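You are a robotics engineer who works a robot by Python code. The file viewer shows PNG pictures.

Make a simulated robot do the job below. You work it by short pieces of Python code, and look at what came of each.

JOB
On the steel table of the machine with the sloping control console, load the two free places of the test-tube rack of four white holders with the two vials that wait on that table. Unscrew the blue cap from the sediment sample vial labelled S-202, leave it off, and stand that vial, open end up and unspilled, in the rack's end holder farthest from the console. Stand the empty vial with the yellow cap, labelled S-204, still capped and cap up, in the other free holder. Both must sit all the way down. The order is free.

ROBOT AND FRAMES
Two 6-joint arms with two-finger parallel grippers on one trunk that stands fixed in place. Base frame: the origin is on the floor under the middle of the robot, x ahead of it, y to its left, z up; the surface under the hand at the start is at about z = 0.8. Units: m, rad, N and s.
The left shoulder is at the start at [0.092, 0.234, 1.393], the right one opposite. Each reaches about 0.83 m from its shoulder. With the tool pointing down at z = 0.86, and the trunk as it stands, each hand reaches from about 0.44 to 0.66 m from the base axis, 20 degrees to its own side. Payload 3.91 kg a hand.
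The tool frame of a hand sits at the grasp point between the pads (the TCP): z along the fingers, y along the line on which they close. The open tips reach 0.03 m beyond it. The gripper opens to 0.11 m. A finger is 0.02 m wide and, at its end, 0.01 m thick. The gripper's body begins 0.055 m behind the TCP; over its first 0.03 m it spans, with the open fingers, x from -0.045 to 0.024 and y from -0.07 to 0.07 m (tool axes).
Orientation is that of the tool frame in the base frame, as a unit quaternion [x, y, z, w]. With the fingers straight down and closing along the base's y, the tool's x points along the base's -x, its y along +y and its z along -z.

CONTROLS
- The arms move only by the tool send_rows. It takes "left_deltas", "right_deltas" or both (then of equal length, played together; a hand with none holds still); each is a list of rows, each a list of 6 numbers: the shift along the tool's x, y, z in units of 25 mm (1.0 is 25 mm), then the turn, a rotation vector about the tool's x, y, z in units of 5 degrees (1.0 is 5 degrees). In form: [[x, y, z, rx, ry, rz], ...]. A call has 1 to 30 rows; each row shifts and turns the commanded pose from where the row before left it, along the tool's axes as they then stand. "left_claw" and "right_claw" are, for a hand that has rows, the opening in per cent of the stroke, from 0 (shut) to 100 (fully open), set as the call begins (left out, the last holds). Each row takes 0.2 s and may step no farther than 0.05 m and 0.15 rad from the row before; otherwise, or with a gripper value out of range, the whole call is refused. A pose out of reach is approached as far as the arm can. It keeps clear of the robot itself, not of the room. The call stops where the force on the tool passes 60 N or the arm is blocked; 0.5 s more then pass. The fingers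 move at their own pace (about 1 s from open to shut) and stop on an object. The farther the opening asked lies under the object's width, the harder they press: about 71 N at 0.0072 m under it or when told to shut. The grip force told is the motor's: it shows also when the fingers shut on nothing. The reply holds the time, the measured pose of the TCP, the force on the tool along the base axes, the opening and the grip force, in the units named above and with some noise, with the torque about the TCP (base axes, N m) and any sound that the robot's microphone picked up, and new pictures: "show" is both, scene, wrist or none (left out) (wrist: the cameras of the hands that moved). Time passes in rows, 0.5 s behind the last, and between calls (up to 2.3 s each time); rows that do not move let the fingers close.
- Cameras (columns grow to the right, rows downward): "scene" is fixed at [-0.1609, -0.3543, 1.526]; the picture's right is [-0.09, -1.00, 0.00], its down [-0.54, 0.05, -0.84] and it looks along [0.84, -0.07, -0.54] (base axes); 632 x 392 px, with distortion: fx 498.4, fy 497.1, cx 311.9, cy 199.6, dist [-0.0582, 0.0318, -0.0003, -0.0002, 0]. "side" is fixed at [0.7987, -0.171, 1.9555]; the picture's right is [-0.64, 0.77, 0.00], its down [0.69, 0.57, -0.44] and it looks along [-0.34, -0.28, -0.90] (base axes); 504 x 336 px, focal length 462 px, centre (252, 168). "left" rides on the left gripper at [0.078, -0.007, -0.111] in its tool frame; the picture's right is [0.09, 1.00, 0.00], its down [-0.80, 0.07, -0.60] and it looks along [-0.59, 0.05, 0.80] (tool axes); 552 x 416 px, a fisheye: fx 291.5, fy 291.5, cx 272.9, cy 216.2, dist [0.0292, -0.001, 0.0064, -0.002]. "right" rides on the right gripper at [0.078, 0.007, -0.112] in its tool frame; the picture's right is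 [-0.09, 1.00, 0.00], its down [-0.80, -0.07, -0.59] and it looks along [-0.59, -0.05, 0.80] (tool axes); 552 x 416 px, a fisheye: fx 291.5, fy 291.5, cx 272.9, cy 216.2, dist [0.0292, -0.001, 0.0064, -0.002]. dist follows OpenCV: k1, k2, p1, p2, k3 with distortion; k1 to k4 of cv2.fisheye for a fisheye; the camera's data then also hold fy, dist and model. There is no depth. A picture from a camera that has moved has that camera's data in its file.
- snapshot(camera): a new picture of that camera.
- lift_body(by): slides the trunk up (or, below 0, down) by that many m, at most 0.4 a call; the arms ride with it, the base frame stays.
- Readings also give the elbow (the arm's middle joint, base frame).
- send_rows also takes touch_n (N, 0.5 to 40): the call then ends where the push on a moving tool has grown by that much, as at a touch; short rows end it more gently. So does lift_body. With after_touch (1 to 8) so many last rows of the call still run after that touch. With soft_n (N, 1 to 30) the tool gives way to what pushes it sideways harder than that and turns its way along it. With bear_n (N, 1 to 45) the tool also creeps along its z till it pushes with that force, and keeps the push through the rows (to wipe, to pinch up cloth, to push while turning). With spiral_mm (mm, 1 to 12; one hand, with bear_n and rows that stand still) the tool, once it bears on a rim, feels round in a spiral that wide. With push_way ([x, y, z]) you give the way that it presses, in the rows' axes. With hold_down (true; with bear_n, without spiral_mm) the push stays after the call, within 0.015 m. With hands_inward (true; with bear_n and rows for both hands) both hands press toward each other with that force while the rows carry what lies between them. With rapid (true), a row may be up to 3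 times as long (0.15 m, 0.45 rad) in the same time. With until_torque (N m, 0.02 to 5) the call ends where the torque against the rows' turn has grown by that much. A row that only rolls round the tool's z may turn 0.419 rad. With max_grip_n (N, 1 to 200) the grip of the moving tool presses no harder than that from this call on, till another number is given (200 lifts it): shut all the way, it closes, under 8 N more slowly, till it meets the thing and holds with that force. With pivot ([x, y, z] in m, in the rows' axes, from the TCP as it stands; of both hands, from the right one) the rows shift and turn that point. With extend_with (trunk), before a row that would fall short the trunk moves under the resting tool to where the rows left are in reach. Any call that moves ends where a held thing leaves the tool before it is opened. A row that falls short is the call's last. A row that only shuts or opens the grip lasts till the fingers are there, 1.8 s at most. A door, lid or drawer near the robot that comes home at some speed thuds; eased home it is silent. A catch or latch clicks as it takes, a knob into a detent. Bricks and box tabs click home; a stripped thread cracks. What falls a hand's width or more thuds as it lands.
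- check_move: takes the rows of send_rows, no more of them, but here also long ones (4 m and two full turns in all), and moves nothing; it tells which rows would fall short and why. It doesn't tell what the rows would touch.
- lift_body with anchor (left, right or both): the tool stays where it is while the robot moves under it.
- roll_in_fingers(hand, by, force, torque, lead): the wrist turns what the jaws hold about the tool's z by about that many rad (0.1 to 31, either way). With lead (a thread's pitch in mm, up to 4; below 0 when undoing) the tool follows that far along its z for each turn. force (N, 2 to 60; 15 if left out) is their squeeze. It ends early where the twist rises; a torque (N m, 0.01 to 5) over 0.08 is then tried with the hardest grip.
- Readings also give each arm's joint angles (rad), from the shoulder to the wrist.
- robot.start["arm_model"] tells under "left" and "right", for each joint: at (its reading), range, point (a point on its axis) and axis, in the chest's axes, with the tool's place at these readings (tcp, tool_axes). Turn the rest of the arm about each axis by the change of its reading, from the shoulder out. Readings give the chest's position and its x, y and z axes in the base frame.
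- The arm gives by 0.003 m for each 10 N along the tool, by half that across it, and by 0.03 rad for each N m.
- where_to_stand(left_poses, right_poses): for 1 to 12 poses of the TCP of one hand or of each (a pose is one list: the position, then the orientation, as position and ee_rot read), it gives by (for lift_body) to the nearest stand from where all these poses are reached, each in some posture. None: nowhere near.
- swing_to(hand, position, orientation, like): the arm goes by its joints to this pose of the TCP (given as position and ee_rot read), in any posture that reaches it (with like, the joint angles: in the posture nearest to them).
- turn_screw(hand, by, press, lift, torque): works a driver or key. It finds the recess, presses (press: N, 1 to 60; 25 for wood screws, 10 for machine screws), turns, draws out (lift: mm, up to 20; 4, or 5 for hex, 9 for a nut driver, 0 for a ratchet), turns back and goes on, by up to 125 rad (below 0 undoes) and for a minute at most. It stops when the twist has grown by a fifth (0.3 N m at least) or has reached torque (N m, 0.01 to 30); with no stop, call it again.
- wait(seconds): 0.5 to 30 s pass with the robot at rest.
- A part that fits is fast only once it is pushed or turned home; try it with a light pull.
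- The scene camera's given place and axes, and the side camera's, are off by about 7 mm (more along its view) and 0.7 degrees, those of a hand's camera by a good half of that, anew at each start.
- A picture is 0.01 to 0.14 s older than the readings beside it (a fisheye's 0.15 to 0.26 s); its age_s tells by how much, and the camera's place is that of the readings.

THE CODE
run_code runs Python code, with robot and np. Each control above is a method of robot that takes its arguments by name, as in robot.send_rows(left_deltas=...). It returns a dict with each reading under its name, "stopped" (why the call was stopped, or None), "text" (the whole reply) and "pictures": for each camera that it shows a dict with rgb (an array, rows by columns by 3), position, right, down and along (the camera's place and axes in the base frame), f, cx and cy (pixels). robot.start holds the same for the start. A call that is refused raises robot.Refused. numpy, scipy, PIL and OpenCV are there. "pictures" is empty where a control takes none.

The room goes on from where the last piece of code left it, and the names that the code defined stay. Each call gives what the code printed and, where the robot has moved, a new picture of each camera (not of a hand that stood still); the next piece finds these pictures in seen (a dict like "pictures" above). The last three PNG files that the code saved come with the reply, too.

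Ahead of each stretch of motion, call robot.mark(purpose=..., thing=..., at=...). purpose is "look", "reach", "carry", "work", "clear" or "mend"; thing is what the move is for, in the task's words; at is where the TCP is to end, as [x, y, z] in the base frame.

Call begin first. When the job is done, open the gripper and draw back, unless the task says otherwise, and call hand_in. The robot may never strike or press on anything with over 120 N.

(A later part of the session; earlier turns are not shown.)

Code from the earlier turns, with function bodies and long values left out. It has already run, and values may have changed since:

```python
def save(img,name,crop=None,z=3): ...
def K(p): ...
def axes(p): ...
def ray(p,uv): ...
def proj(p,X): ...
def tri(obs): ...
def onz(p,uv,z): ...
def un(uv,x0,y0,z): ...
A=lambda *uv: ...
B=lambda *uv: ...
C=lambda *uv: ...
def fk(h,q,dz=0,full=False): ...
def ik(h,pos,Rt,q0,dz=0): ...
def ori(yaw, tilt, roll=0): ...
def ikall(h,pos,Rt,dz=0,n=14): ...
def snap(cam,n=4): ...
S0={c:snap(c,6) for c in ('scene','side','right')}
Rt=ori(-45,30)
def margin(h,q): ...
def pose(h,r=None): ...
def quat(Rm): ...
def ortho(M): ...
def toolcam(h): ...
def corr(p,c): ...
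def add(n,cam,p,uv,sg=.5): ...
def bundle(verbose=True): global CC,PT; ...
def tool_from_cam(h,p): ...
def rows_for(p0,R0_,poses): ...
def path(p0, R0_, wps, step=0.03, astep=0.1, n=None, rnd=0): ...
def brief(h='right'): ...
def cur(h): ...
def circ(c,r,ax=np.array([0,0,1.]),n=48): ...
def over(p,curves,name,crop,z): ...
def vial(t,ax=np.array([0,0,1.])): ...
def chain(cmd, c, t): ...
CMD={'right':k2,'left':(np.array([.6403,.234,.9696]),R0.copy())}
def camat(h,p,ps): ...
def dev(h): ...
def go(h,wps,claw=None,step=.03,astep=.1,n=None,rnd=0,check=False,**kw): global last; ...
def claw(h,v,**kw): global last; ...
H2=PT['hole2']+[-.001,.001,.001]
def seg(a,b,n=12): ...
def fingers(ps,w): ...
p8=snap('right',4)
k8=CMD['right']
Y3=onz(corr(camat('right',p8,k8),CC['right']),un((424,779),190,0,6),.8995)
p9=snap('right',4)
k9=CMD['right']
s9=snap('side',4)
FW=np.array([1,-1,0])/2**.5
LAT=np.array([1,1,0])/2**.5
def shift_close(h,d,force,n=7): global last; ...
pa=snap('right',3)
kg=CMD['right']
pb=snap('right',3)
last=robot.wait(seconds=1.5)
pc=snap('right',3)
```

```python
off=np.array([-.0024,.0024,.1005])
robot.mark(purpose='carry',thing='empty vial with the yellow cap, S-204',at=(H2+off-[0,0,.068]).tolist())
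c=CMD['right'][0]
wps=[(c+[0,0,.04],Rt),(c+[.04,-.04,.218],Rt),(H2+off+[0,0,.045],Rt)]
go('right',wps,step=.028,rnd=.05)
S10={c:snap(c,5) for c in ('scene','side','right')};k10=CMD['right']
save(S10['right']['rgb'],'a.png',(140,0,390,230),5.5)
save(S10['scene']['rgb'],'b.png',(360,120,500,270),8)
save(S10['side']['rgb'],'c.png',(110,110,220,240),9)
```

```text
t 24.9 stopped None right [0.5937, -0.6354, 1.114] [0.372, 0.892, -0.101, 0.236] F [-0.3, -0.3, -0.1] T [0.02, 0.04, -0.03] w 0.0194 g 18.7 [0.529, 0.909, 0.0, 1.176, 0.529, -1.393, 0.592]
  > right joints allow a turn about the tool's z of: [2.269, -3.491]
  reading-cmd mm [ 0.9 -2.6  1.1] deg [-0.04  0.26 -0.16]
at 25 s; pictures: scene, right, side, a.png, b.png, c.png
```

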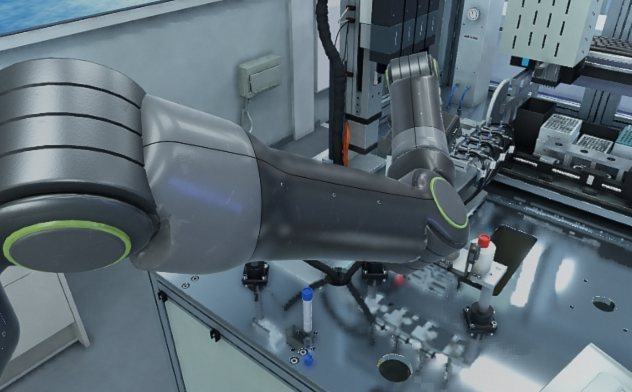

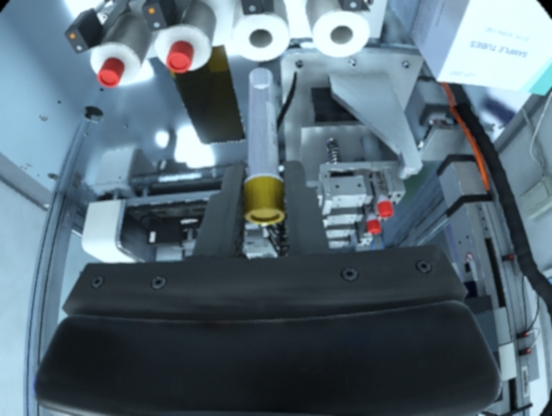

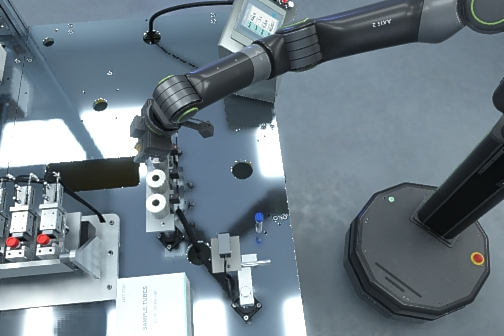

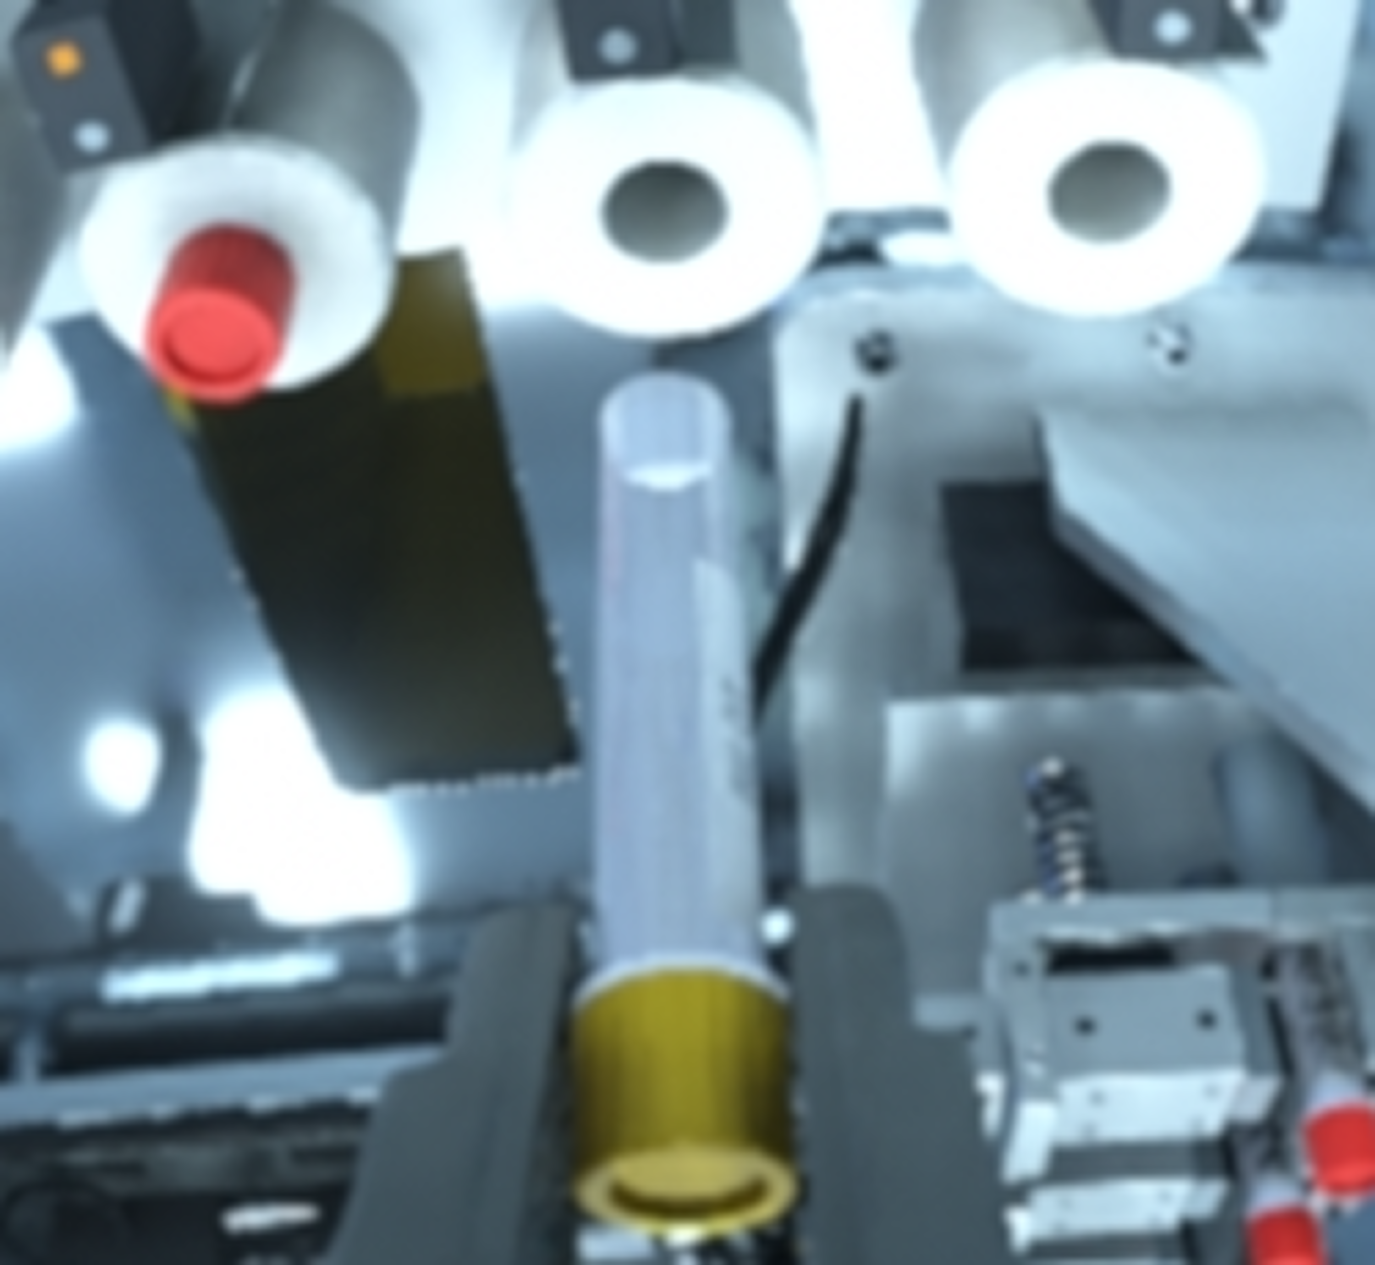

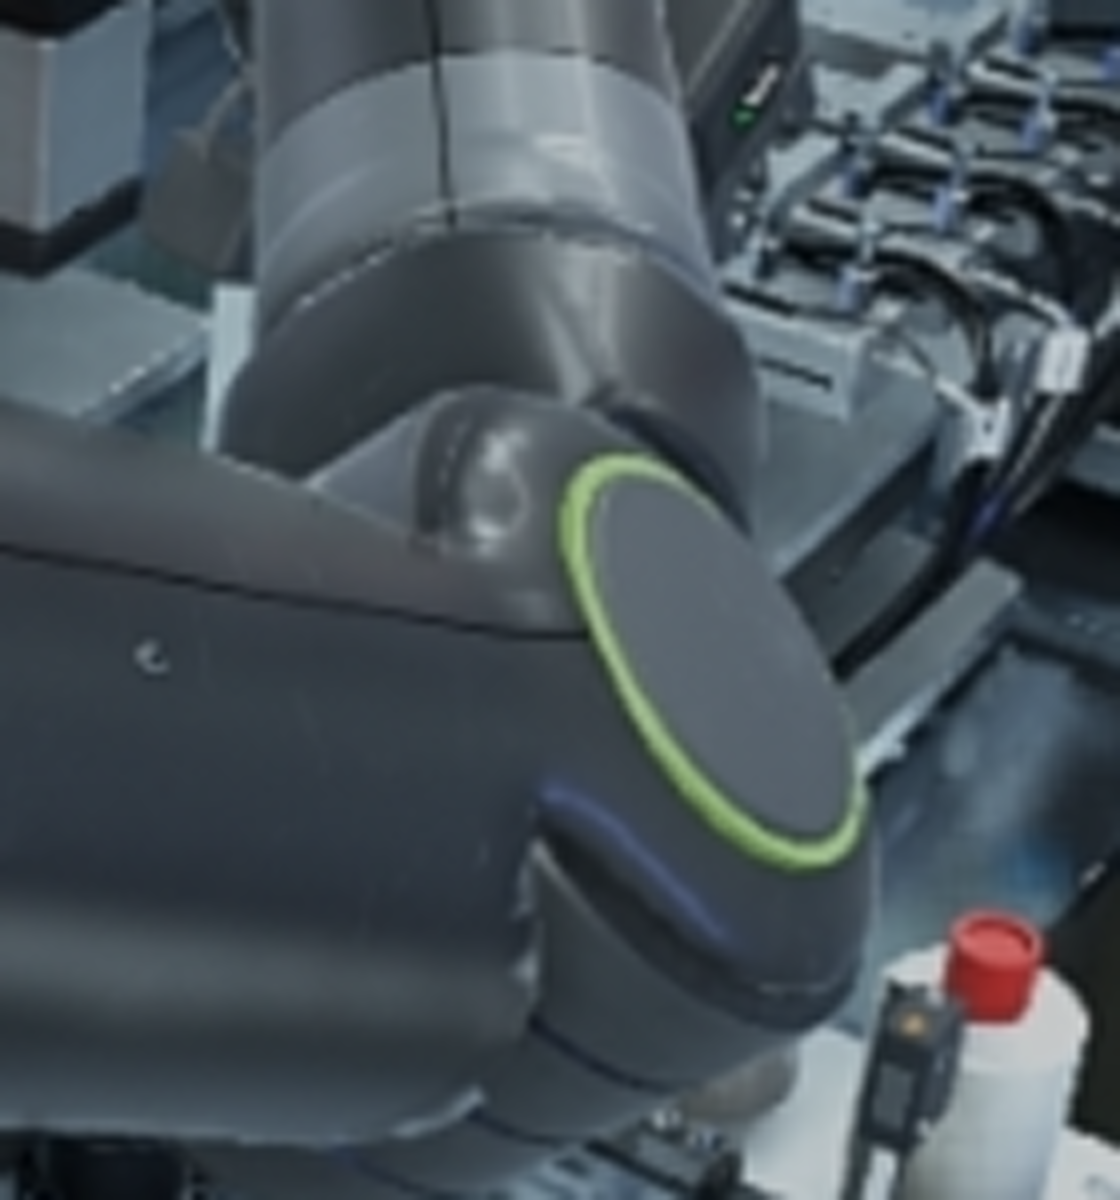

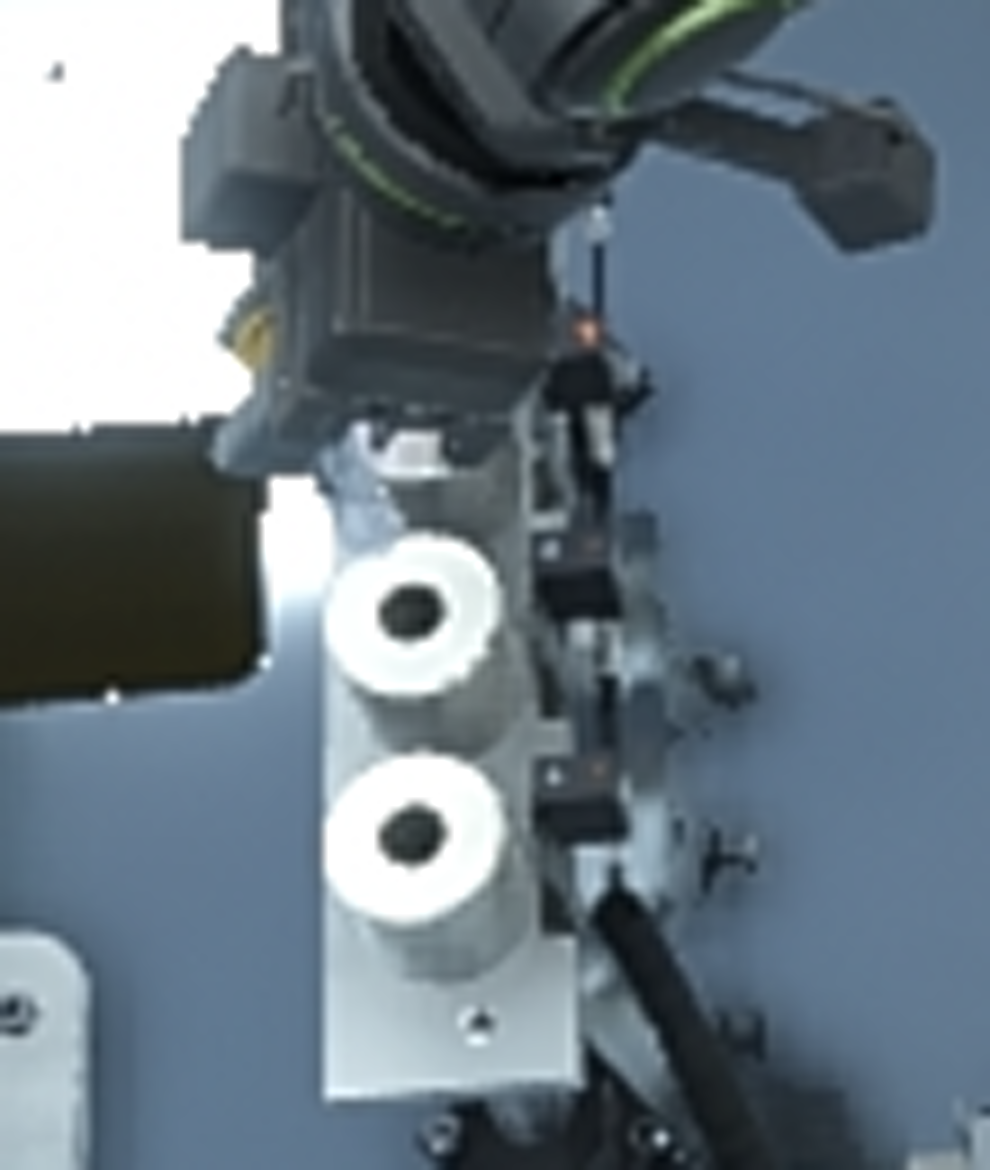

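```python
def mix(a,b,w=.5): return (a[0]*(1-w)+b[0]*w, ortho(a[1]*(1-w)+b[1]*w))
e10=mix((k10[0]+[.0007,-.0003,.001],k10[1]),tool_from_cam('right',S10['right']))
p10=camat('right',S10['right'],e10)
U=lambda *uv:un(uv,140,0,5.5)
add('hole2','right',p10,U(664,211),.4);add('hole1','right',p10,U(1109,191),.4);add('red3','right',p10,U(213,345))
add('red4','right',p10,(109.7,76.5),1)
A2=lambda *uv:(S0['scene'],un(uv,365,192,9));B2=lambda *uv:(S0['side'],un(uv,135,115,9))
add('led3','right',p10,U(63,59));add('led3','scene',*A2(686,381));add('led3','side',*B2(363,287))
add('wl3','right',p10,U(91,136));add('wl3','side',*B2(320,288))
add('wl2','right',p10,U(617,46));add('wl2','side',*B2(325,503))
add('wl1','right',p10,U(1171,26));add('wl1','side',*B2(329,731))
add('hole1','scene',*A2(262,154));add('hole1','side',*B2(187,789));add('hole2','scene',*A2(509,256));add('hole2','side',*B2(186,566))
bundle()
cr=corr(p10,CC['right']);cs=corr(S10['side'],CC['side'])
foot,e=tri([(cr,U(665,420)),(cs,un((371,522),110,110,9))]);print('foot',foot,e,'expected',e10[0]-off)
print('foot-hole fw,lat',(foot-PT['hole2'])@FW,(foot-PT['hole2'])@LAT)
def vial2(ft,ax=np.array([0,0,1.]),L=.103): return [circ(ft+ax*L,.0098,ax),circ(ft+ax*(L-.0165),.0098,ax),circ(ft+ax*.05,.008,ax),circ(ft,.0078,ax)]
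over(cr,vial2(e10[0]-off)+[circ(PT['hole2'],.009),circ(PT['hole1'],.009)],'a.png',(210,0,390,230),5.5)
over(cs,vial2(e10[0]-off)+[circ(PT['hole2'],.009),circ(PT['hole1'],.009)]+fingers(e10,.0194),'b.png',(120,130,190,220),12)
```

```text
res blue top right [0.0273 1.0198]
  res red3 side [-0.1004 -1.0228]
  res blue top right [-1.0197 -0.6393]
  fing [1.3267 0.3716]
  sym [array([ 0.024 , -0.0451, -0.0651]), array([ 0.024 ,  0.0463, -0.065 ])]
  sym [array([ 0.024 , -0.0244, -0.0651]), array([ 0.024 ,  0.0257, -0.065 ])]
cost 27.418868139683564 {'scene': array([ 0.    ,  0.0018, -0.0069, -0.0035,  0.0018,  0.0072]), 'side': array([ 0.001 ,  0.0015,  0.0018, -0.006 , -0.0009,  0.0041]), 'right': array([ 0.0041, -0.0005, -0.0023, -0.0076,  0.0054, -0.0081])} [-0.0003  0.0008 -0.0009]
blue top [ 0.496  -0.4035  0.9002] [0.0011 0.0008 0.0011]
hole1 [ 0.6409 -0.5916  0.9679] [0.001  0.0009 0.0015]
hole2 [ 0.5963 -0.6362  0.968 ] [0.0008 0.001  0.0015]
led3 [ 0.5146 -0.6455  0.9945] [0.0006 0.001  0.0015]
post top [ 0.6631 -0.3033  0.9771] [0.0017 0.0013 0.002 ]
red3 [ 0.5518 -0.6798  0.9875] [0.0007 0.0013 0.0017]
red4 [ 0.508  -0.7246  0.9854] [0.0008 0.0013 0.0015]
s3 [ 0.2256 -0.5737  0.7939] [0.0019 0.004  0.0053]
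s4 [ 0.2438 -0.5938  0.7926] [0.0011 0.0025 0.0026]
screw1 [ 0.4425 -0.3909  0.7973] [0.0013 0.0011 0.0023]
screw2 [ 0.424  -0.3731  0.7981] [0.0013 0.0011 0.0023]
table hole [ 0.3889 -0.5496  0.7981] [0.0009 0.0012 0.0018]
th1 [ 0.4902 -0.419   0.7924] [0.0024 0.001  0.0036]
th2 [ 0.4929 -0.3845  0.7957] [0.0026 0.0009 0.0037]
th3 [ 0.2653 -0.5713  0.7954] [0.001  0.0023 0.0027]
th4 [ 0.2886 -0.5761  0.7966] [0.0008 0.0024 0.0027]
th5 [ 0.2981 -0.6459  0.7951] [0.0008 0.0044 0.0037]
wl1 [ 0.6111 -0.5641  0.9953] [0.0011 0.0008 0.0019]
wl2 [ 0.5665 -0.6084  0.9957] [0.0009 0.0012 0.0027]
wl3 [ 0.5222 -0.6533  0.9949] [0.0006 0.0025 0.0039]
yel top [ 0.4484 -0.4988  0.9018] [0.0008 0.0009 0.001 ]
foot [ 0.5955 -0.6369  1.0178] [0.0011, 0.0011] expected [ 0.597  -0.637   1.0143]
foot-hole fw,lat -9.807955663551297e-05 -0.0010859391015380418
at 25 s; pictures: a.png, b.png
```

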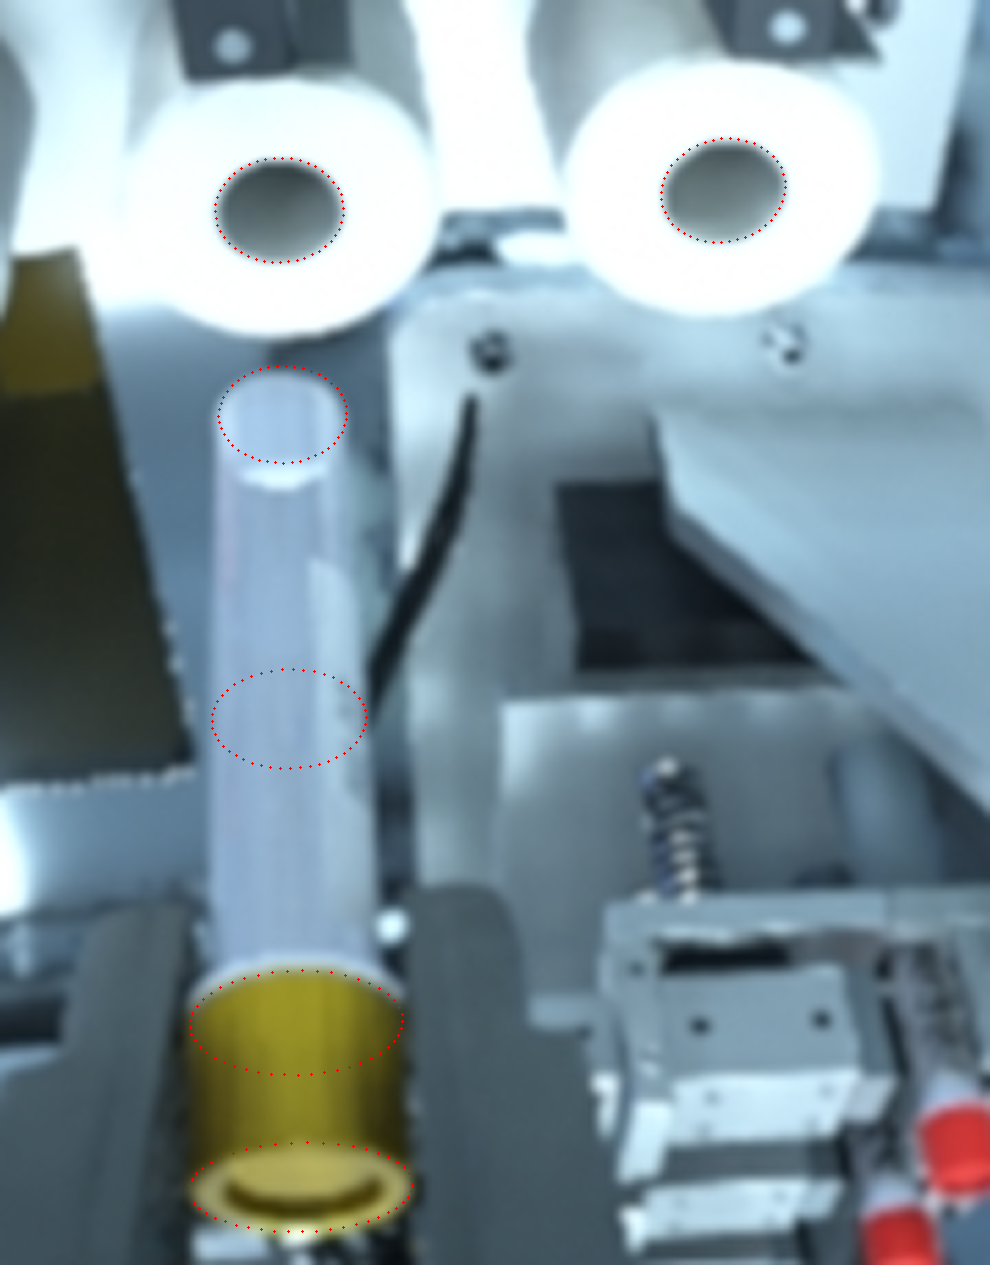

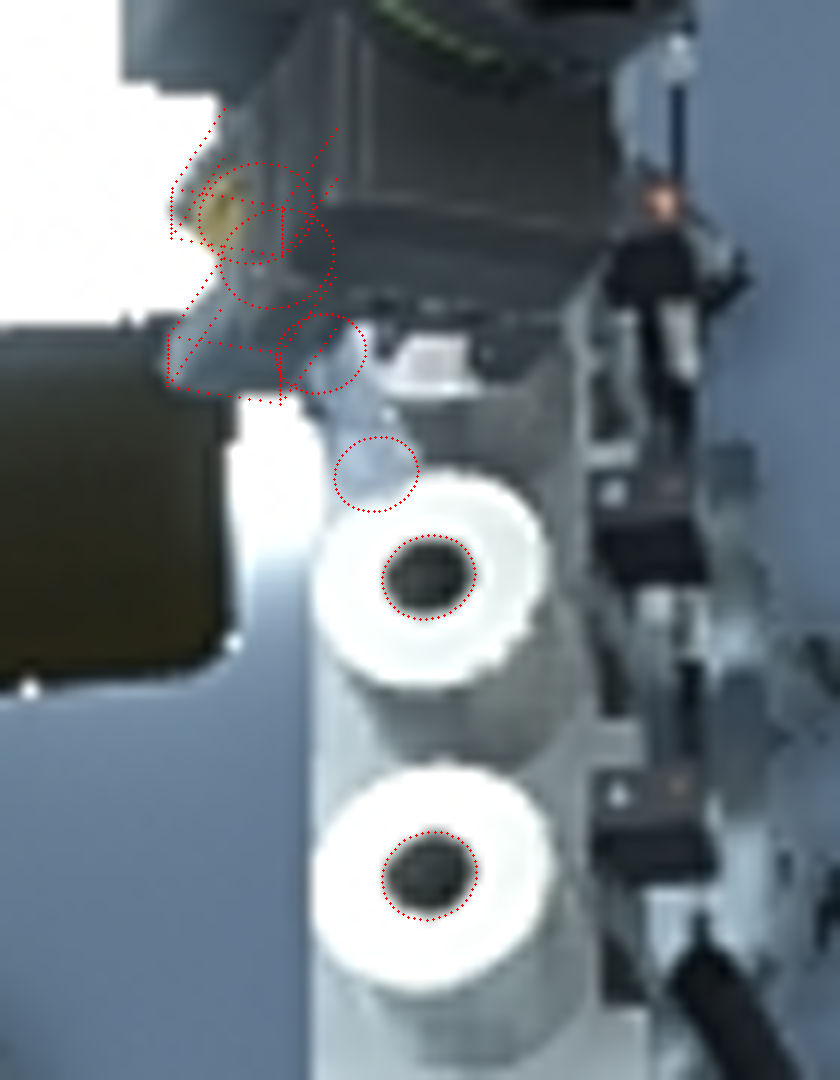

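```python
go('right',[(CMD['right'][0]-FW*.0011+LAT*.0005-[0,0,.038],Rt)],step=.013)
S11={c:snap(c,5) for c in ('side','right')};k11=CMD['right']
e11=(e10[0]+k11[0]-k10[0],e10[1])
cr=corr(camat('right',S11['right'],e11),CC['right']);cs=corr(S11['side'],CC['side'])
over(cr,vial2(e11[0]-off)+[circ(PT['hole2'],.009),circ(PT['hole1'],.009)],'a.png',(215,25,385,125),8)
over(cs,vial2(e11[0]-off)+[circ(PT['hole2'],.009),circ(PT['hole1'],.009)],'b.png',(120,140,190,220),12)
save(cr['rgb'],'c.png',(220,35,300,115),12)
```

```text
t 26.8 stopped None right [0.5916, -0.6325, 1.0755] [0.371, 0.892, -0.101, 0.237] F [0.4, -0.2, -0.3] T [0.02, 0.01, -0.05] w 0.0194 g 19.0 [0.496, 0.864, 0.0, 1.134, 0.496, -1.316, 0.59]
  > right joints allow a turn about the tool's z of: [2.269, -3.491]
  reading-cmd mm [-0.8 -0.2  2. ] deg [-0.11  0.28 -0.14]
at 27 s; pictures: scene, right, side, a.png, b.png, c.png
```

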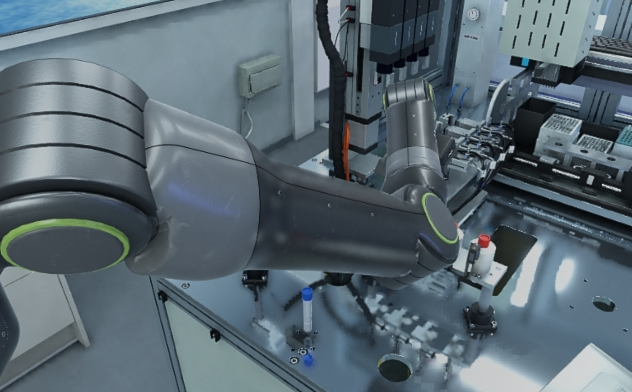

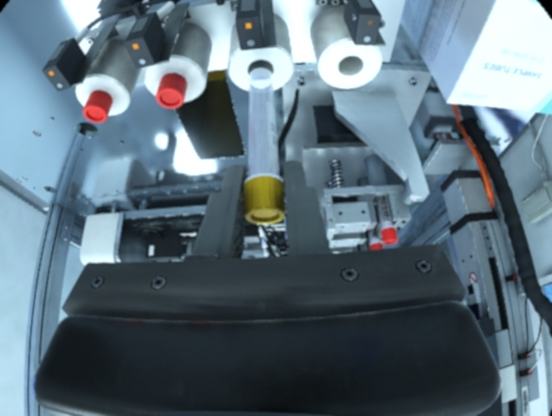

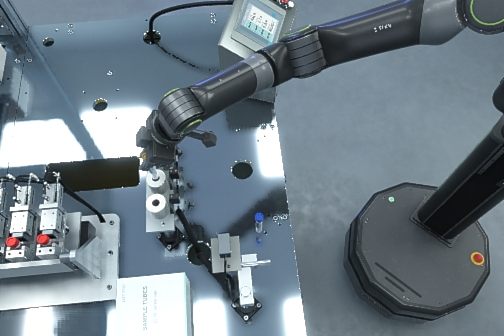

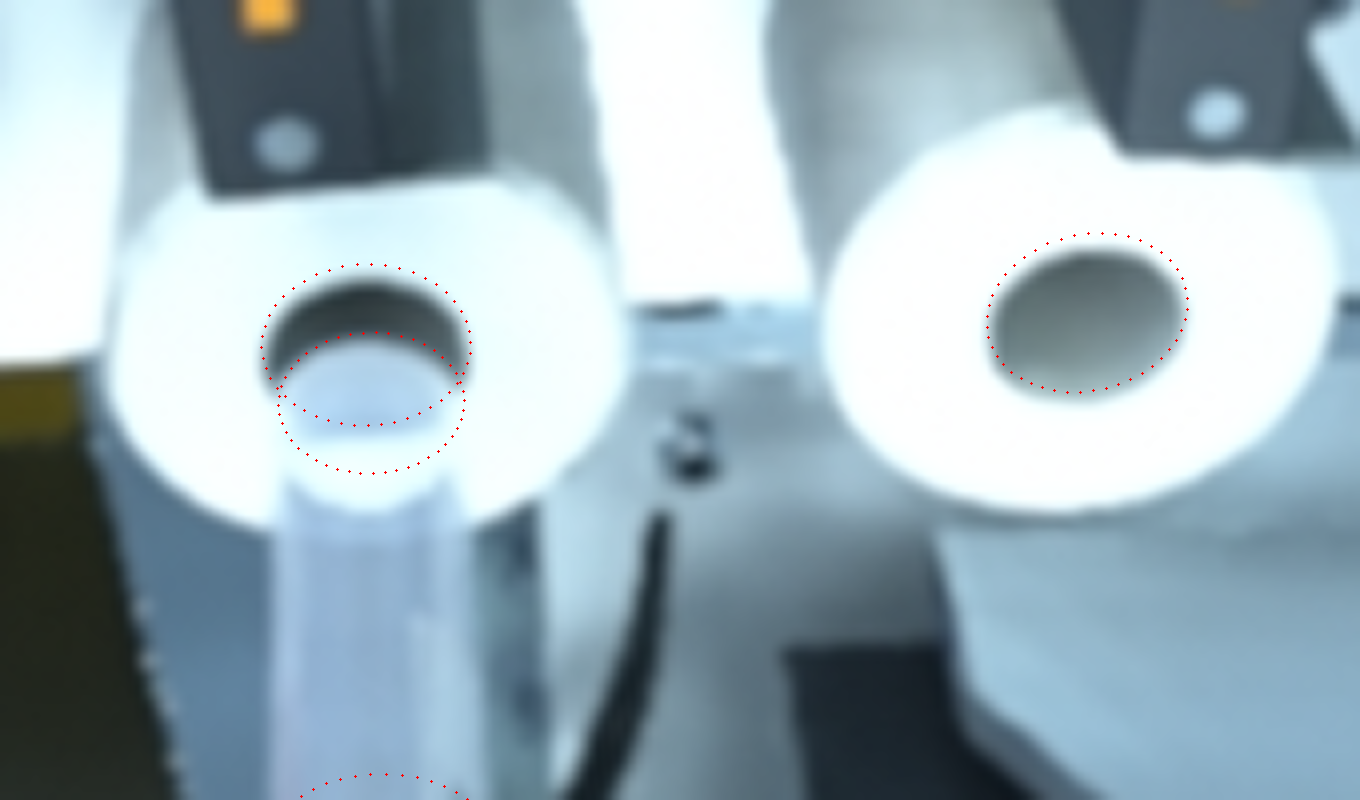

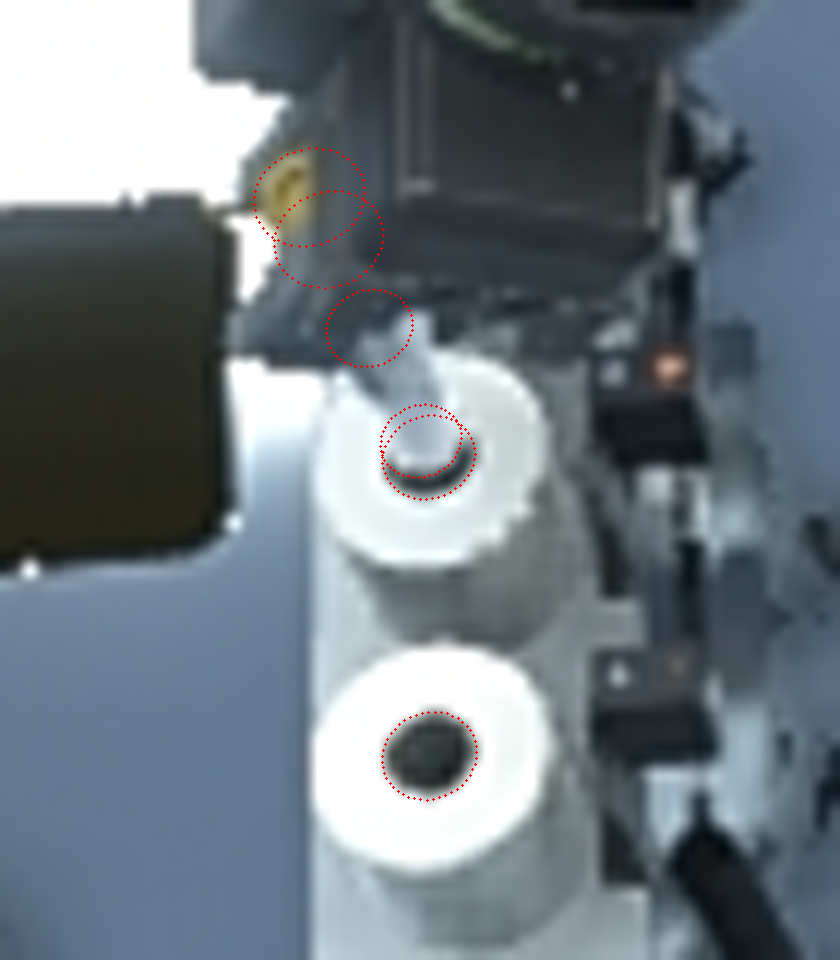

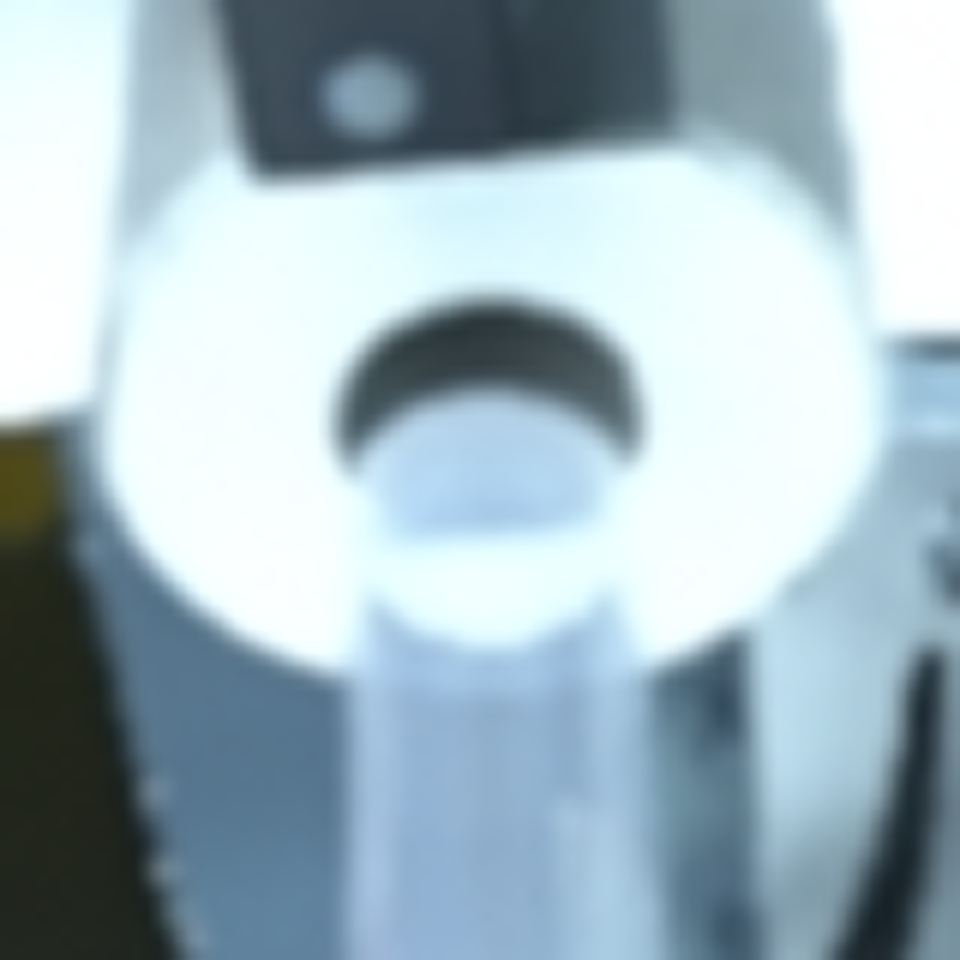

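```python
go('right',[(CMD['right'][0]+LAT*.0003-[0,0,.072],Rt)],step=.006,touch_n=3)
S12={c:snap(c,4) for c in ('side','right')};k12=CMD['right']
save(S12['right']['rgb'],'a.png',(150,50,400,250),5.5)
save(S12['side']['rgb'],'b.png',(120,130,200,230),10)
```

```text
t 30.4 stopped stopped in row 15 (right hand): the force on the tool changed by as much as was asked; the commanded pose now lies on the row's line, as far along as the tool got right [0.5917, -0.6326, 1.014] [0.371, 0.892, -0.101, 0.238] F [0.6, -0.6, 0.4] T [-0.03, -0.05, -0.02] w 0.0194 g 18.9 [0.478, 0.787, 0.0, 1.004, 0.44, -1.162, 0.564]
  > right joints allow a turn about the tool's z of: [2.443, -3.491]
  > stopped in row 15 (right hand): the force on the tool changed by as much as was asked; the commanded pose now lies on the row's line, as far along as the tool got
  reading-cmd mm [-2.5 -1.6 11. ] deg [-0.11  0.13 -0.16]
at 30 s; pictures: scene, right, side, a.png, b.png
```

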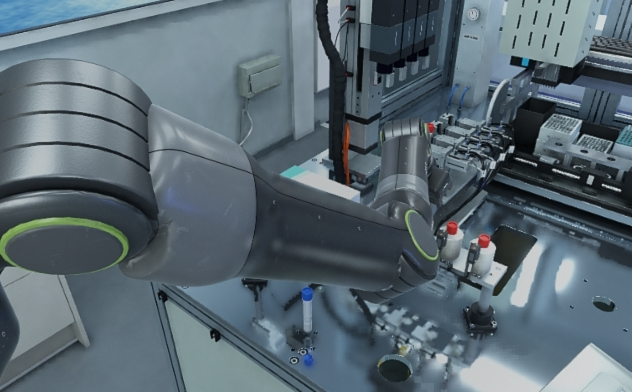

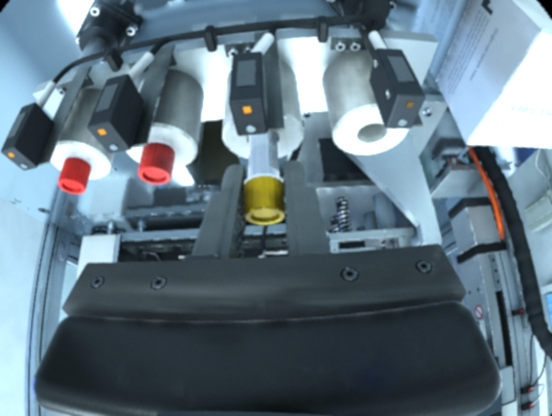

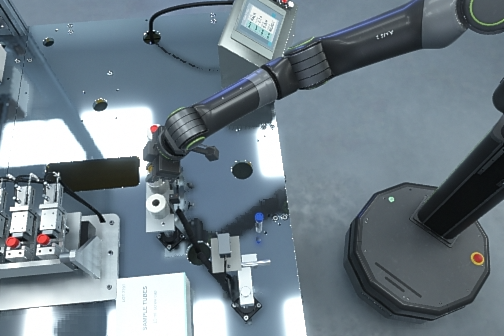

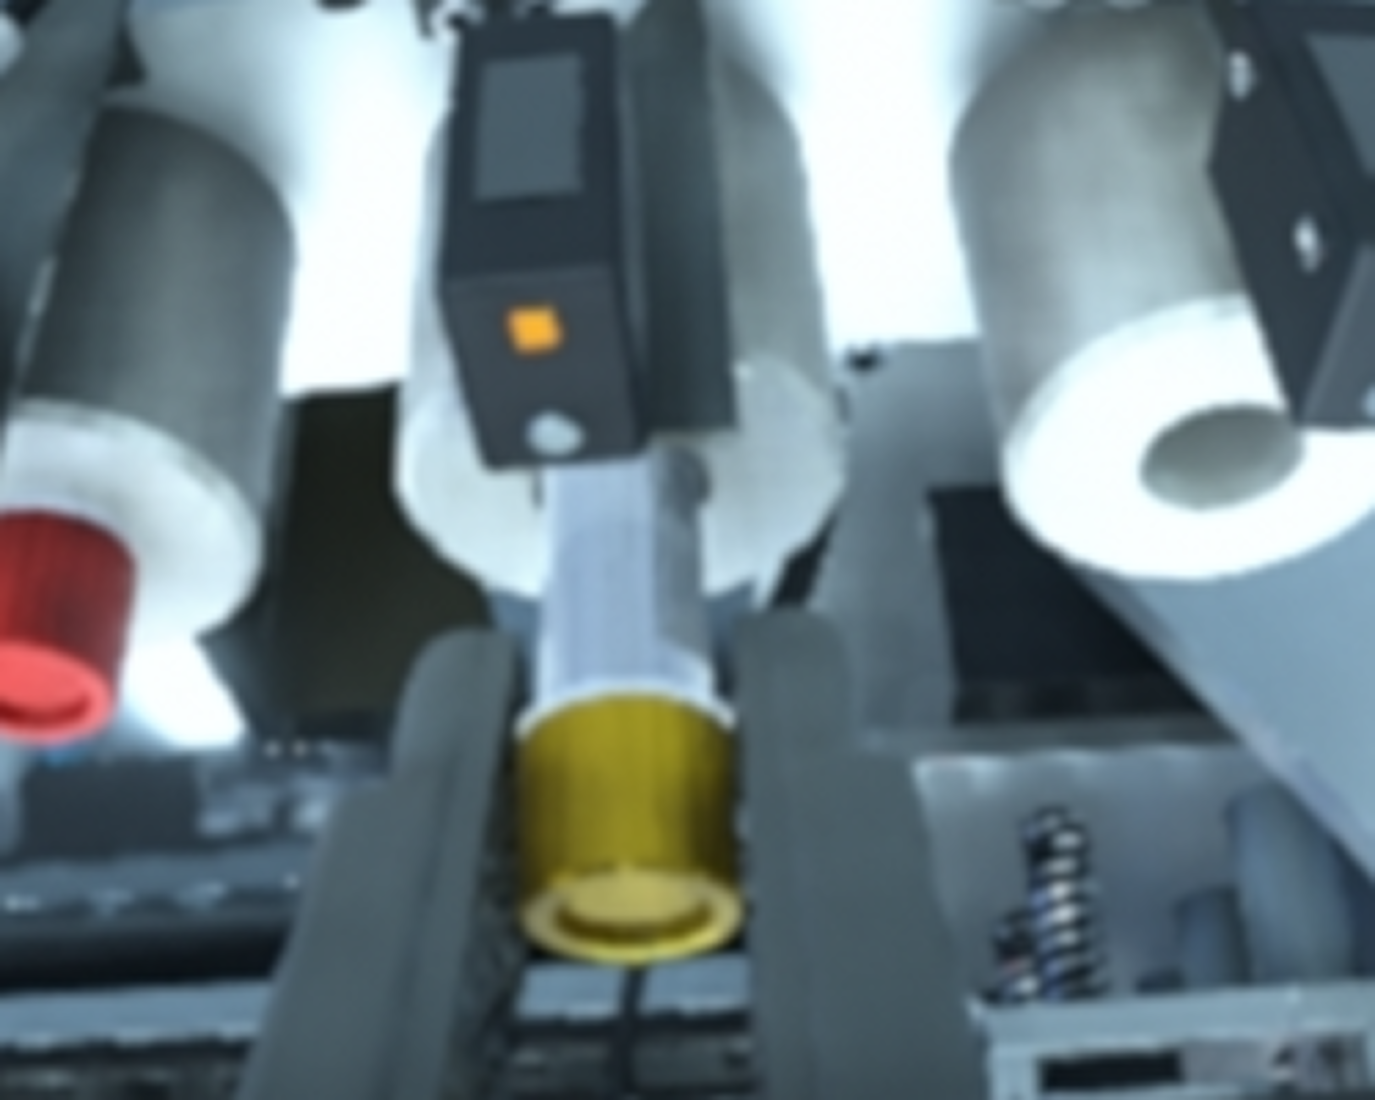

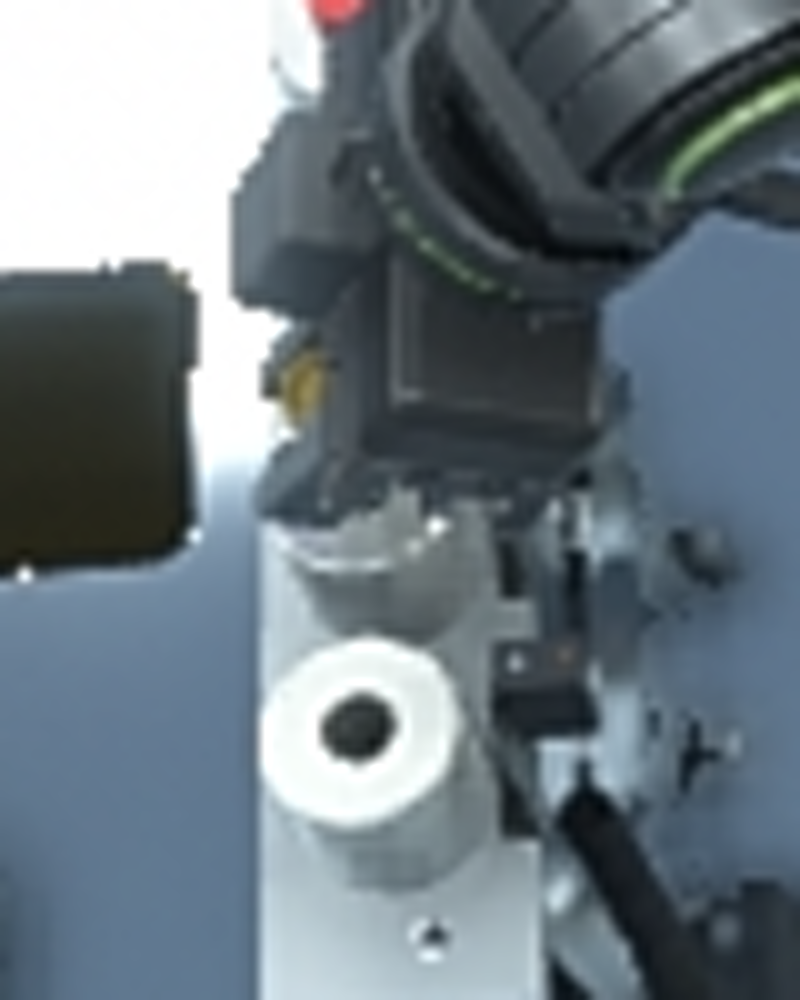

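```python
CMD['right']=(np.r_[(k11[0]+LAT*.0003)[:2],1.013],Rt)
go('right',[(CMD['right'][0]-[0,0,.011],Rt)],n=6,touch_n=4)
S13={c:snap(c,4) for c in ('side','right')}
save(S13['right']['rgb'],'a.png',(150,50,400,250),5.5)
```

```text
t 32.0 stopped None right [0.5923, -0.6327, 1.0026] [0.371, 0.892, -0.101, 0.237] F [0.3, -1.3, 0.3] T [-0.03, -0.05, -0.01] w 0.0194 g 18.7 [0.48, 0.771, 0.0, 0.97, 0.429, -1.133, 0.557]
  > right joints allow a turn about the tool's z of: [2.443, -3.491]
  reading-cmd mm [-0.3 -0.8  1.2] deg [-0.22  0.19 -0.07]
at 32 s; pictures: scene, right, side, a.png
```

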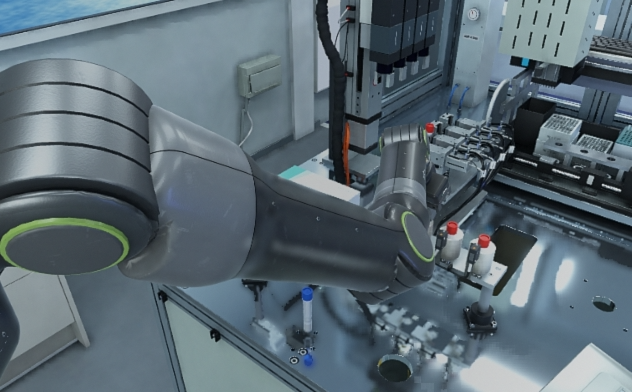

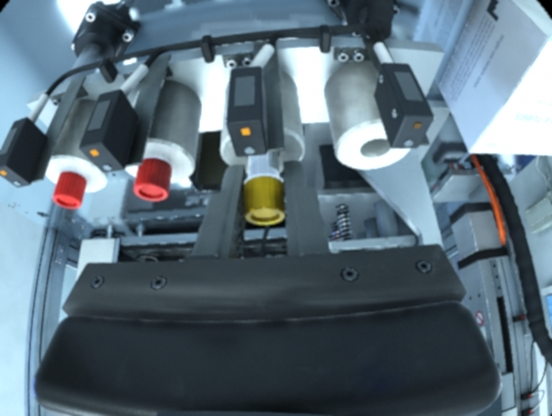

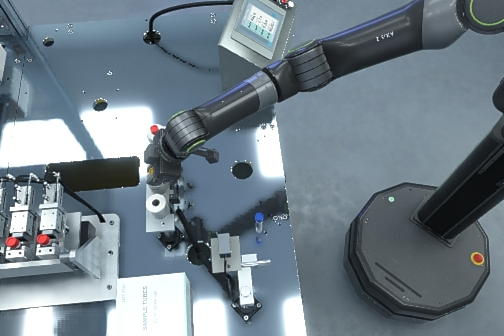

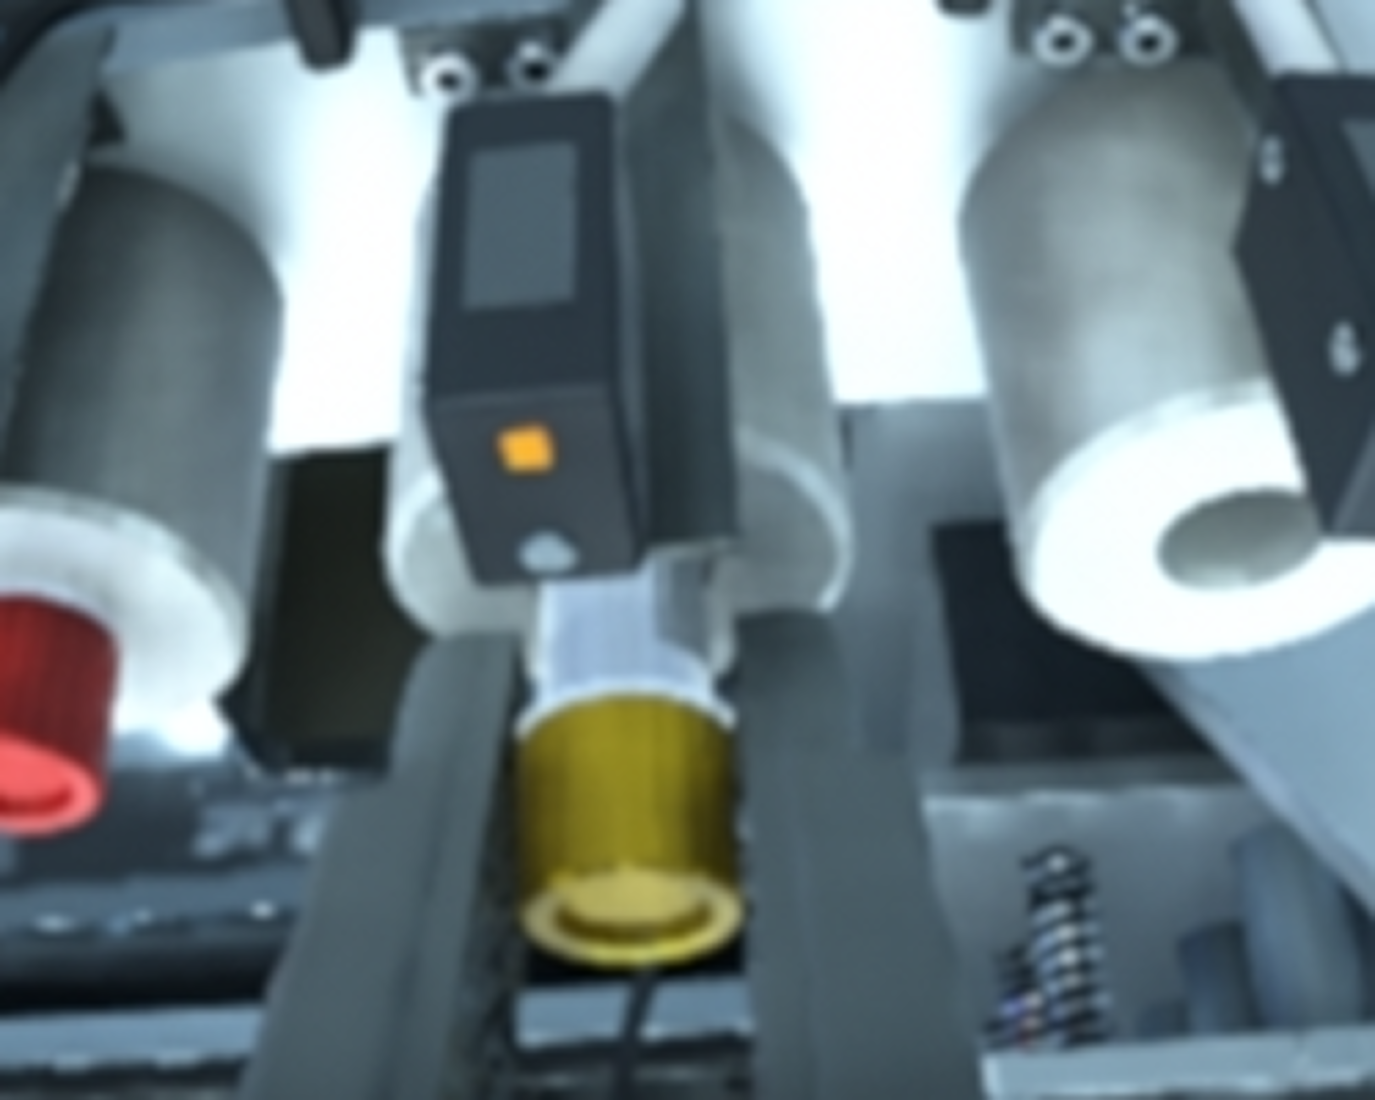

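```python
robot.mark(purpose='clear',thing='empty vial with the yellow cap, S-204',at=(CMD['right'][0]+[0,0,.06]-FW*.02).tolist())
claw('right',30)
S14={c:snap(c,4) for c in ('side','right')};k14=CMD['right']
e14=mix((k14[0]+[0,-.0007,.001],k14[1]),cur('right'))
cr=corr(camat('right',S14['right'],e14),CC['right'])
over(cr,[circ(PT['hole2']+[0,0,.019],.0098),circ(PT['hole2'],.009),circ(PT['hole1'],.009),circ(PT['red3'],.009)],'a.png',(120,70,420,250),4.8)
```

```text
t 33.0 stopped None right [0.5918, -0.6328, 1.0048] [0.371, 0.893, -0.1, 0.237] F [0.5, -0.5, -0.9] T [0.03, 0.08, 0.02] w 0.0335 g 0.2 [0.482, 0.771, 0.0, 0.965, 0.431, -1.131, 0.553]
  > right joints allow a turn about the tool's z of: [2.443, -3.491]
  reading-cmd mm [-1.5  0.1  0.2] deg [-0.01  0.27 -0.06]
at 33 s; pictures: scene, right, side, a.png
```

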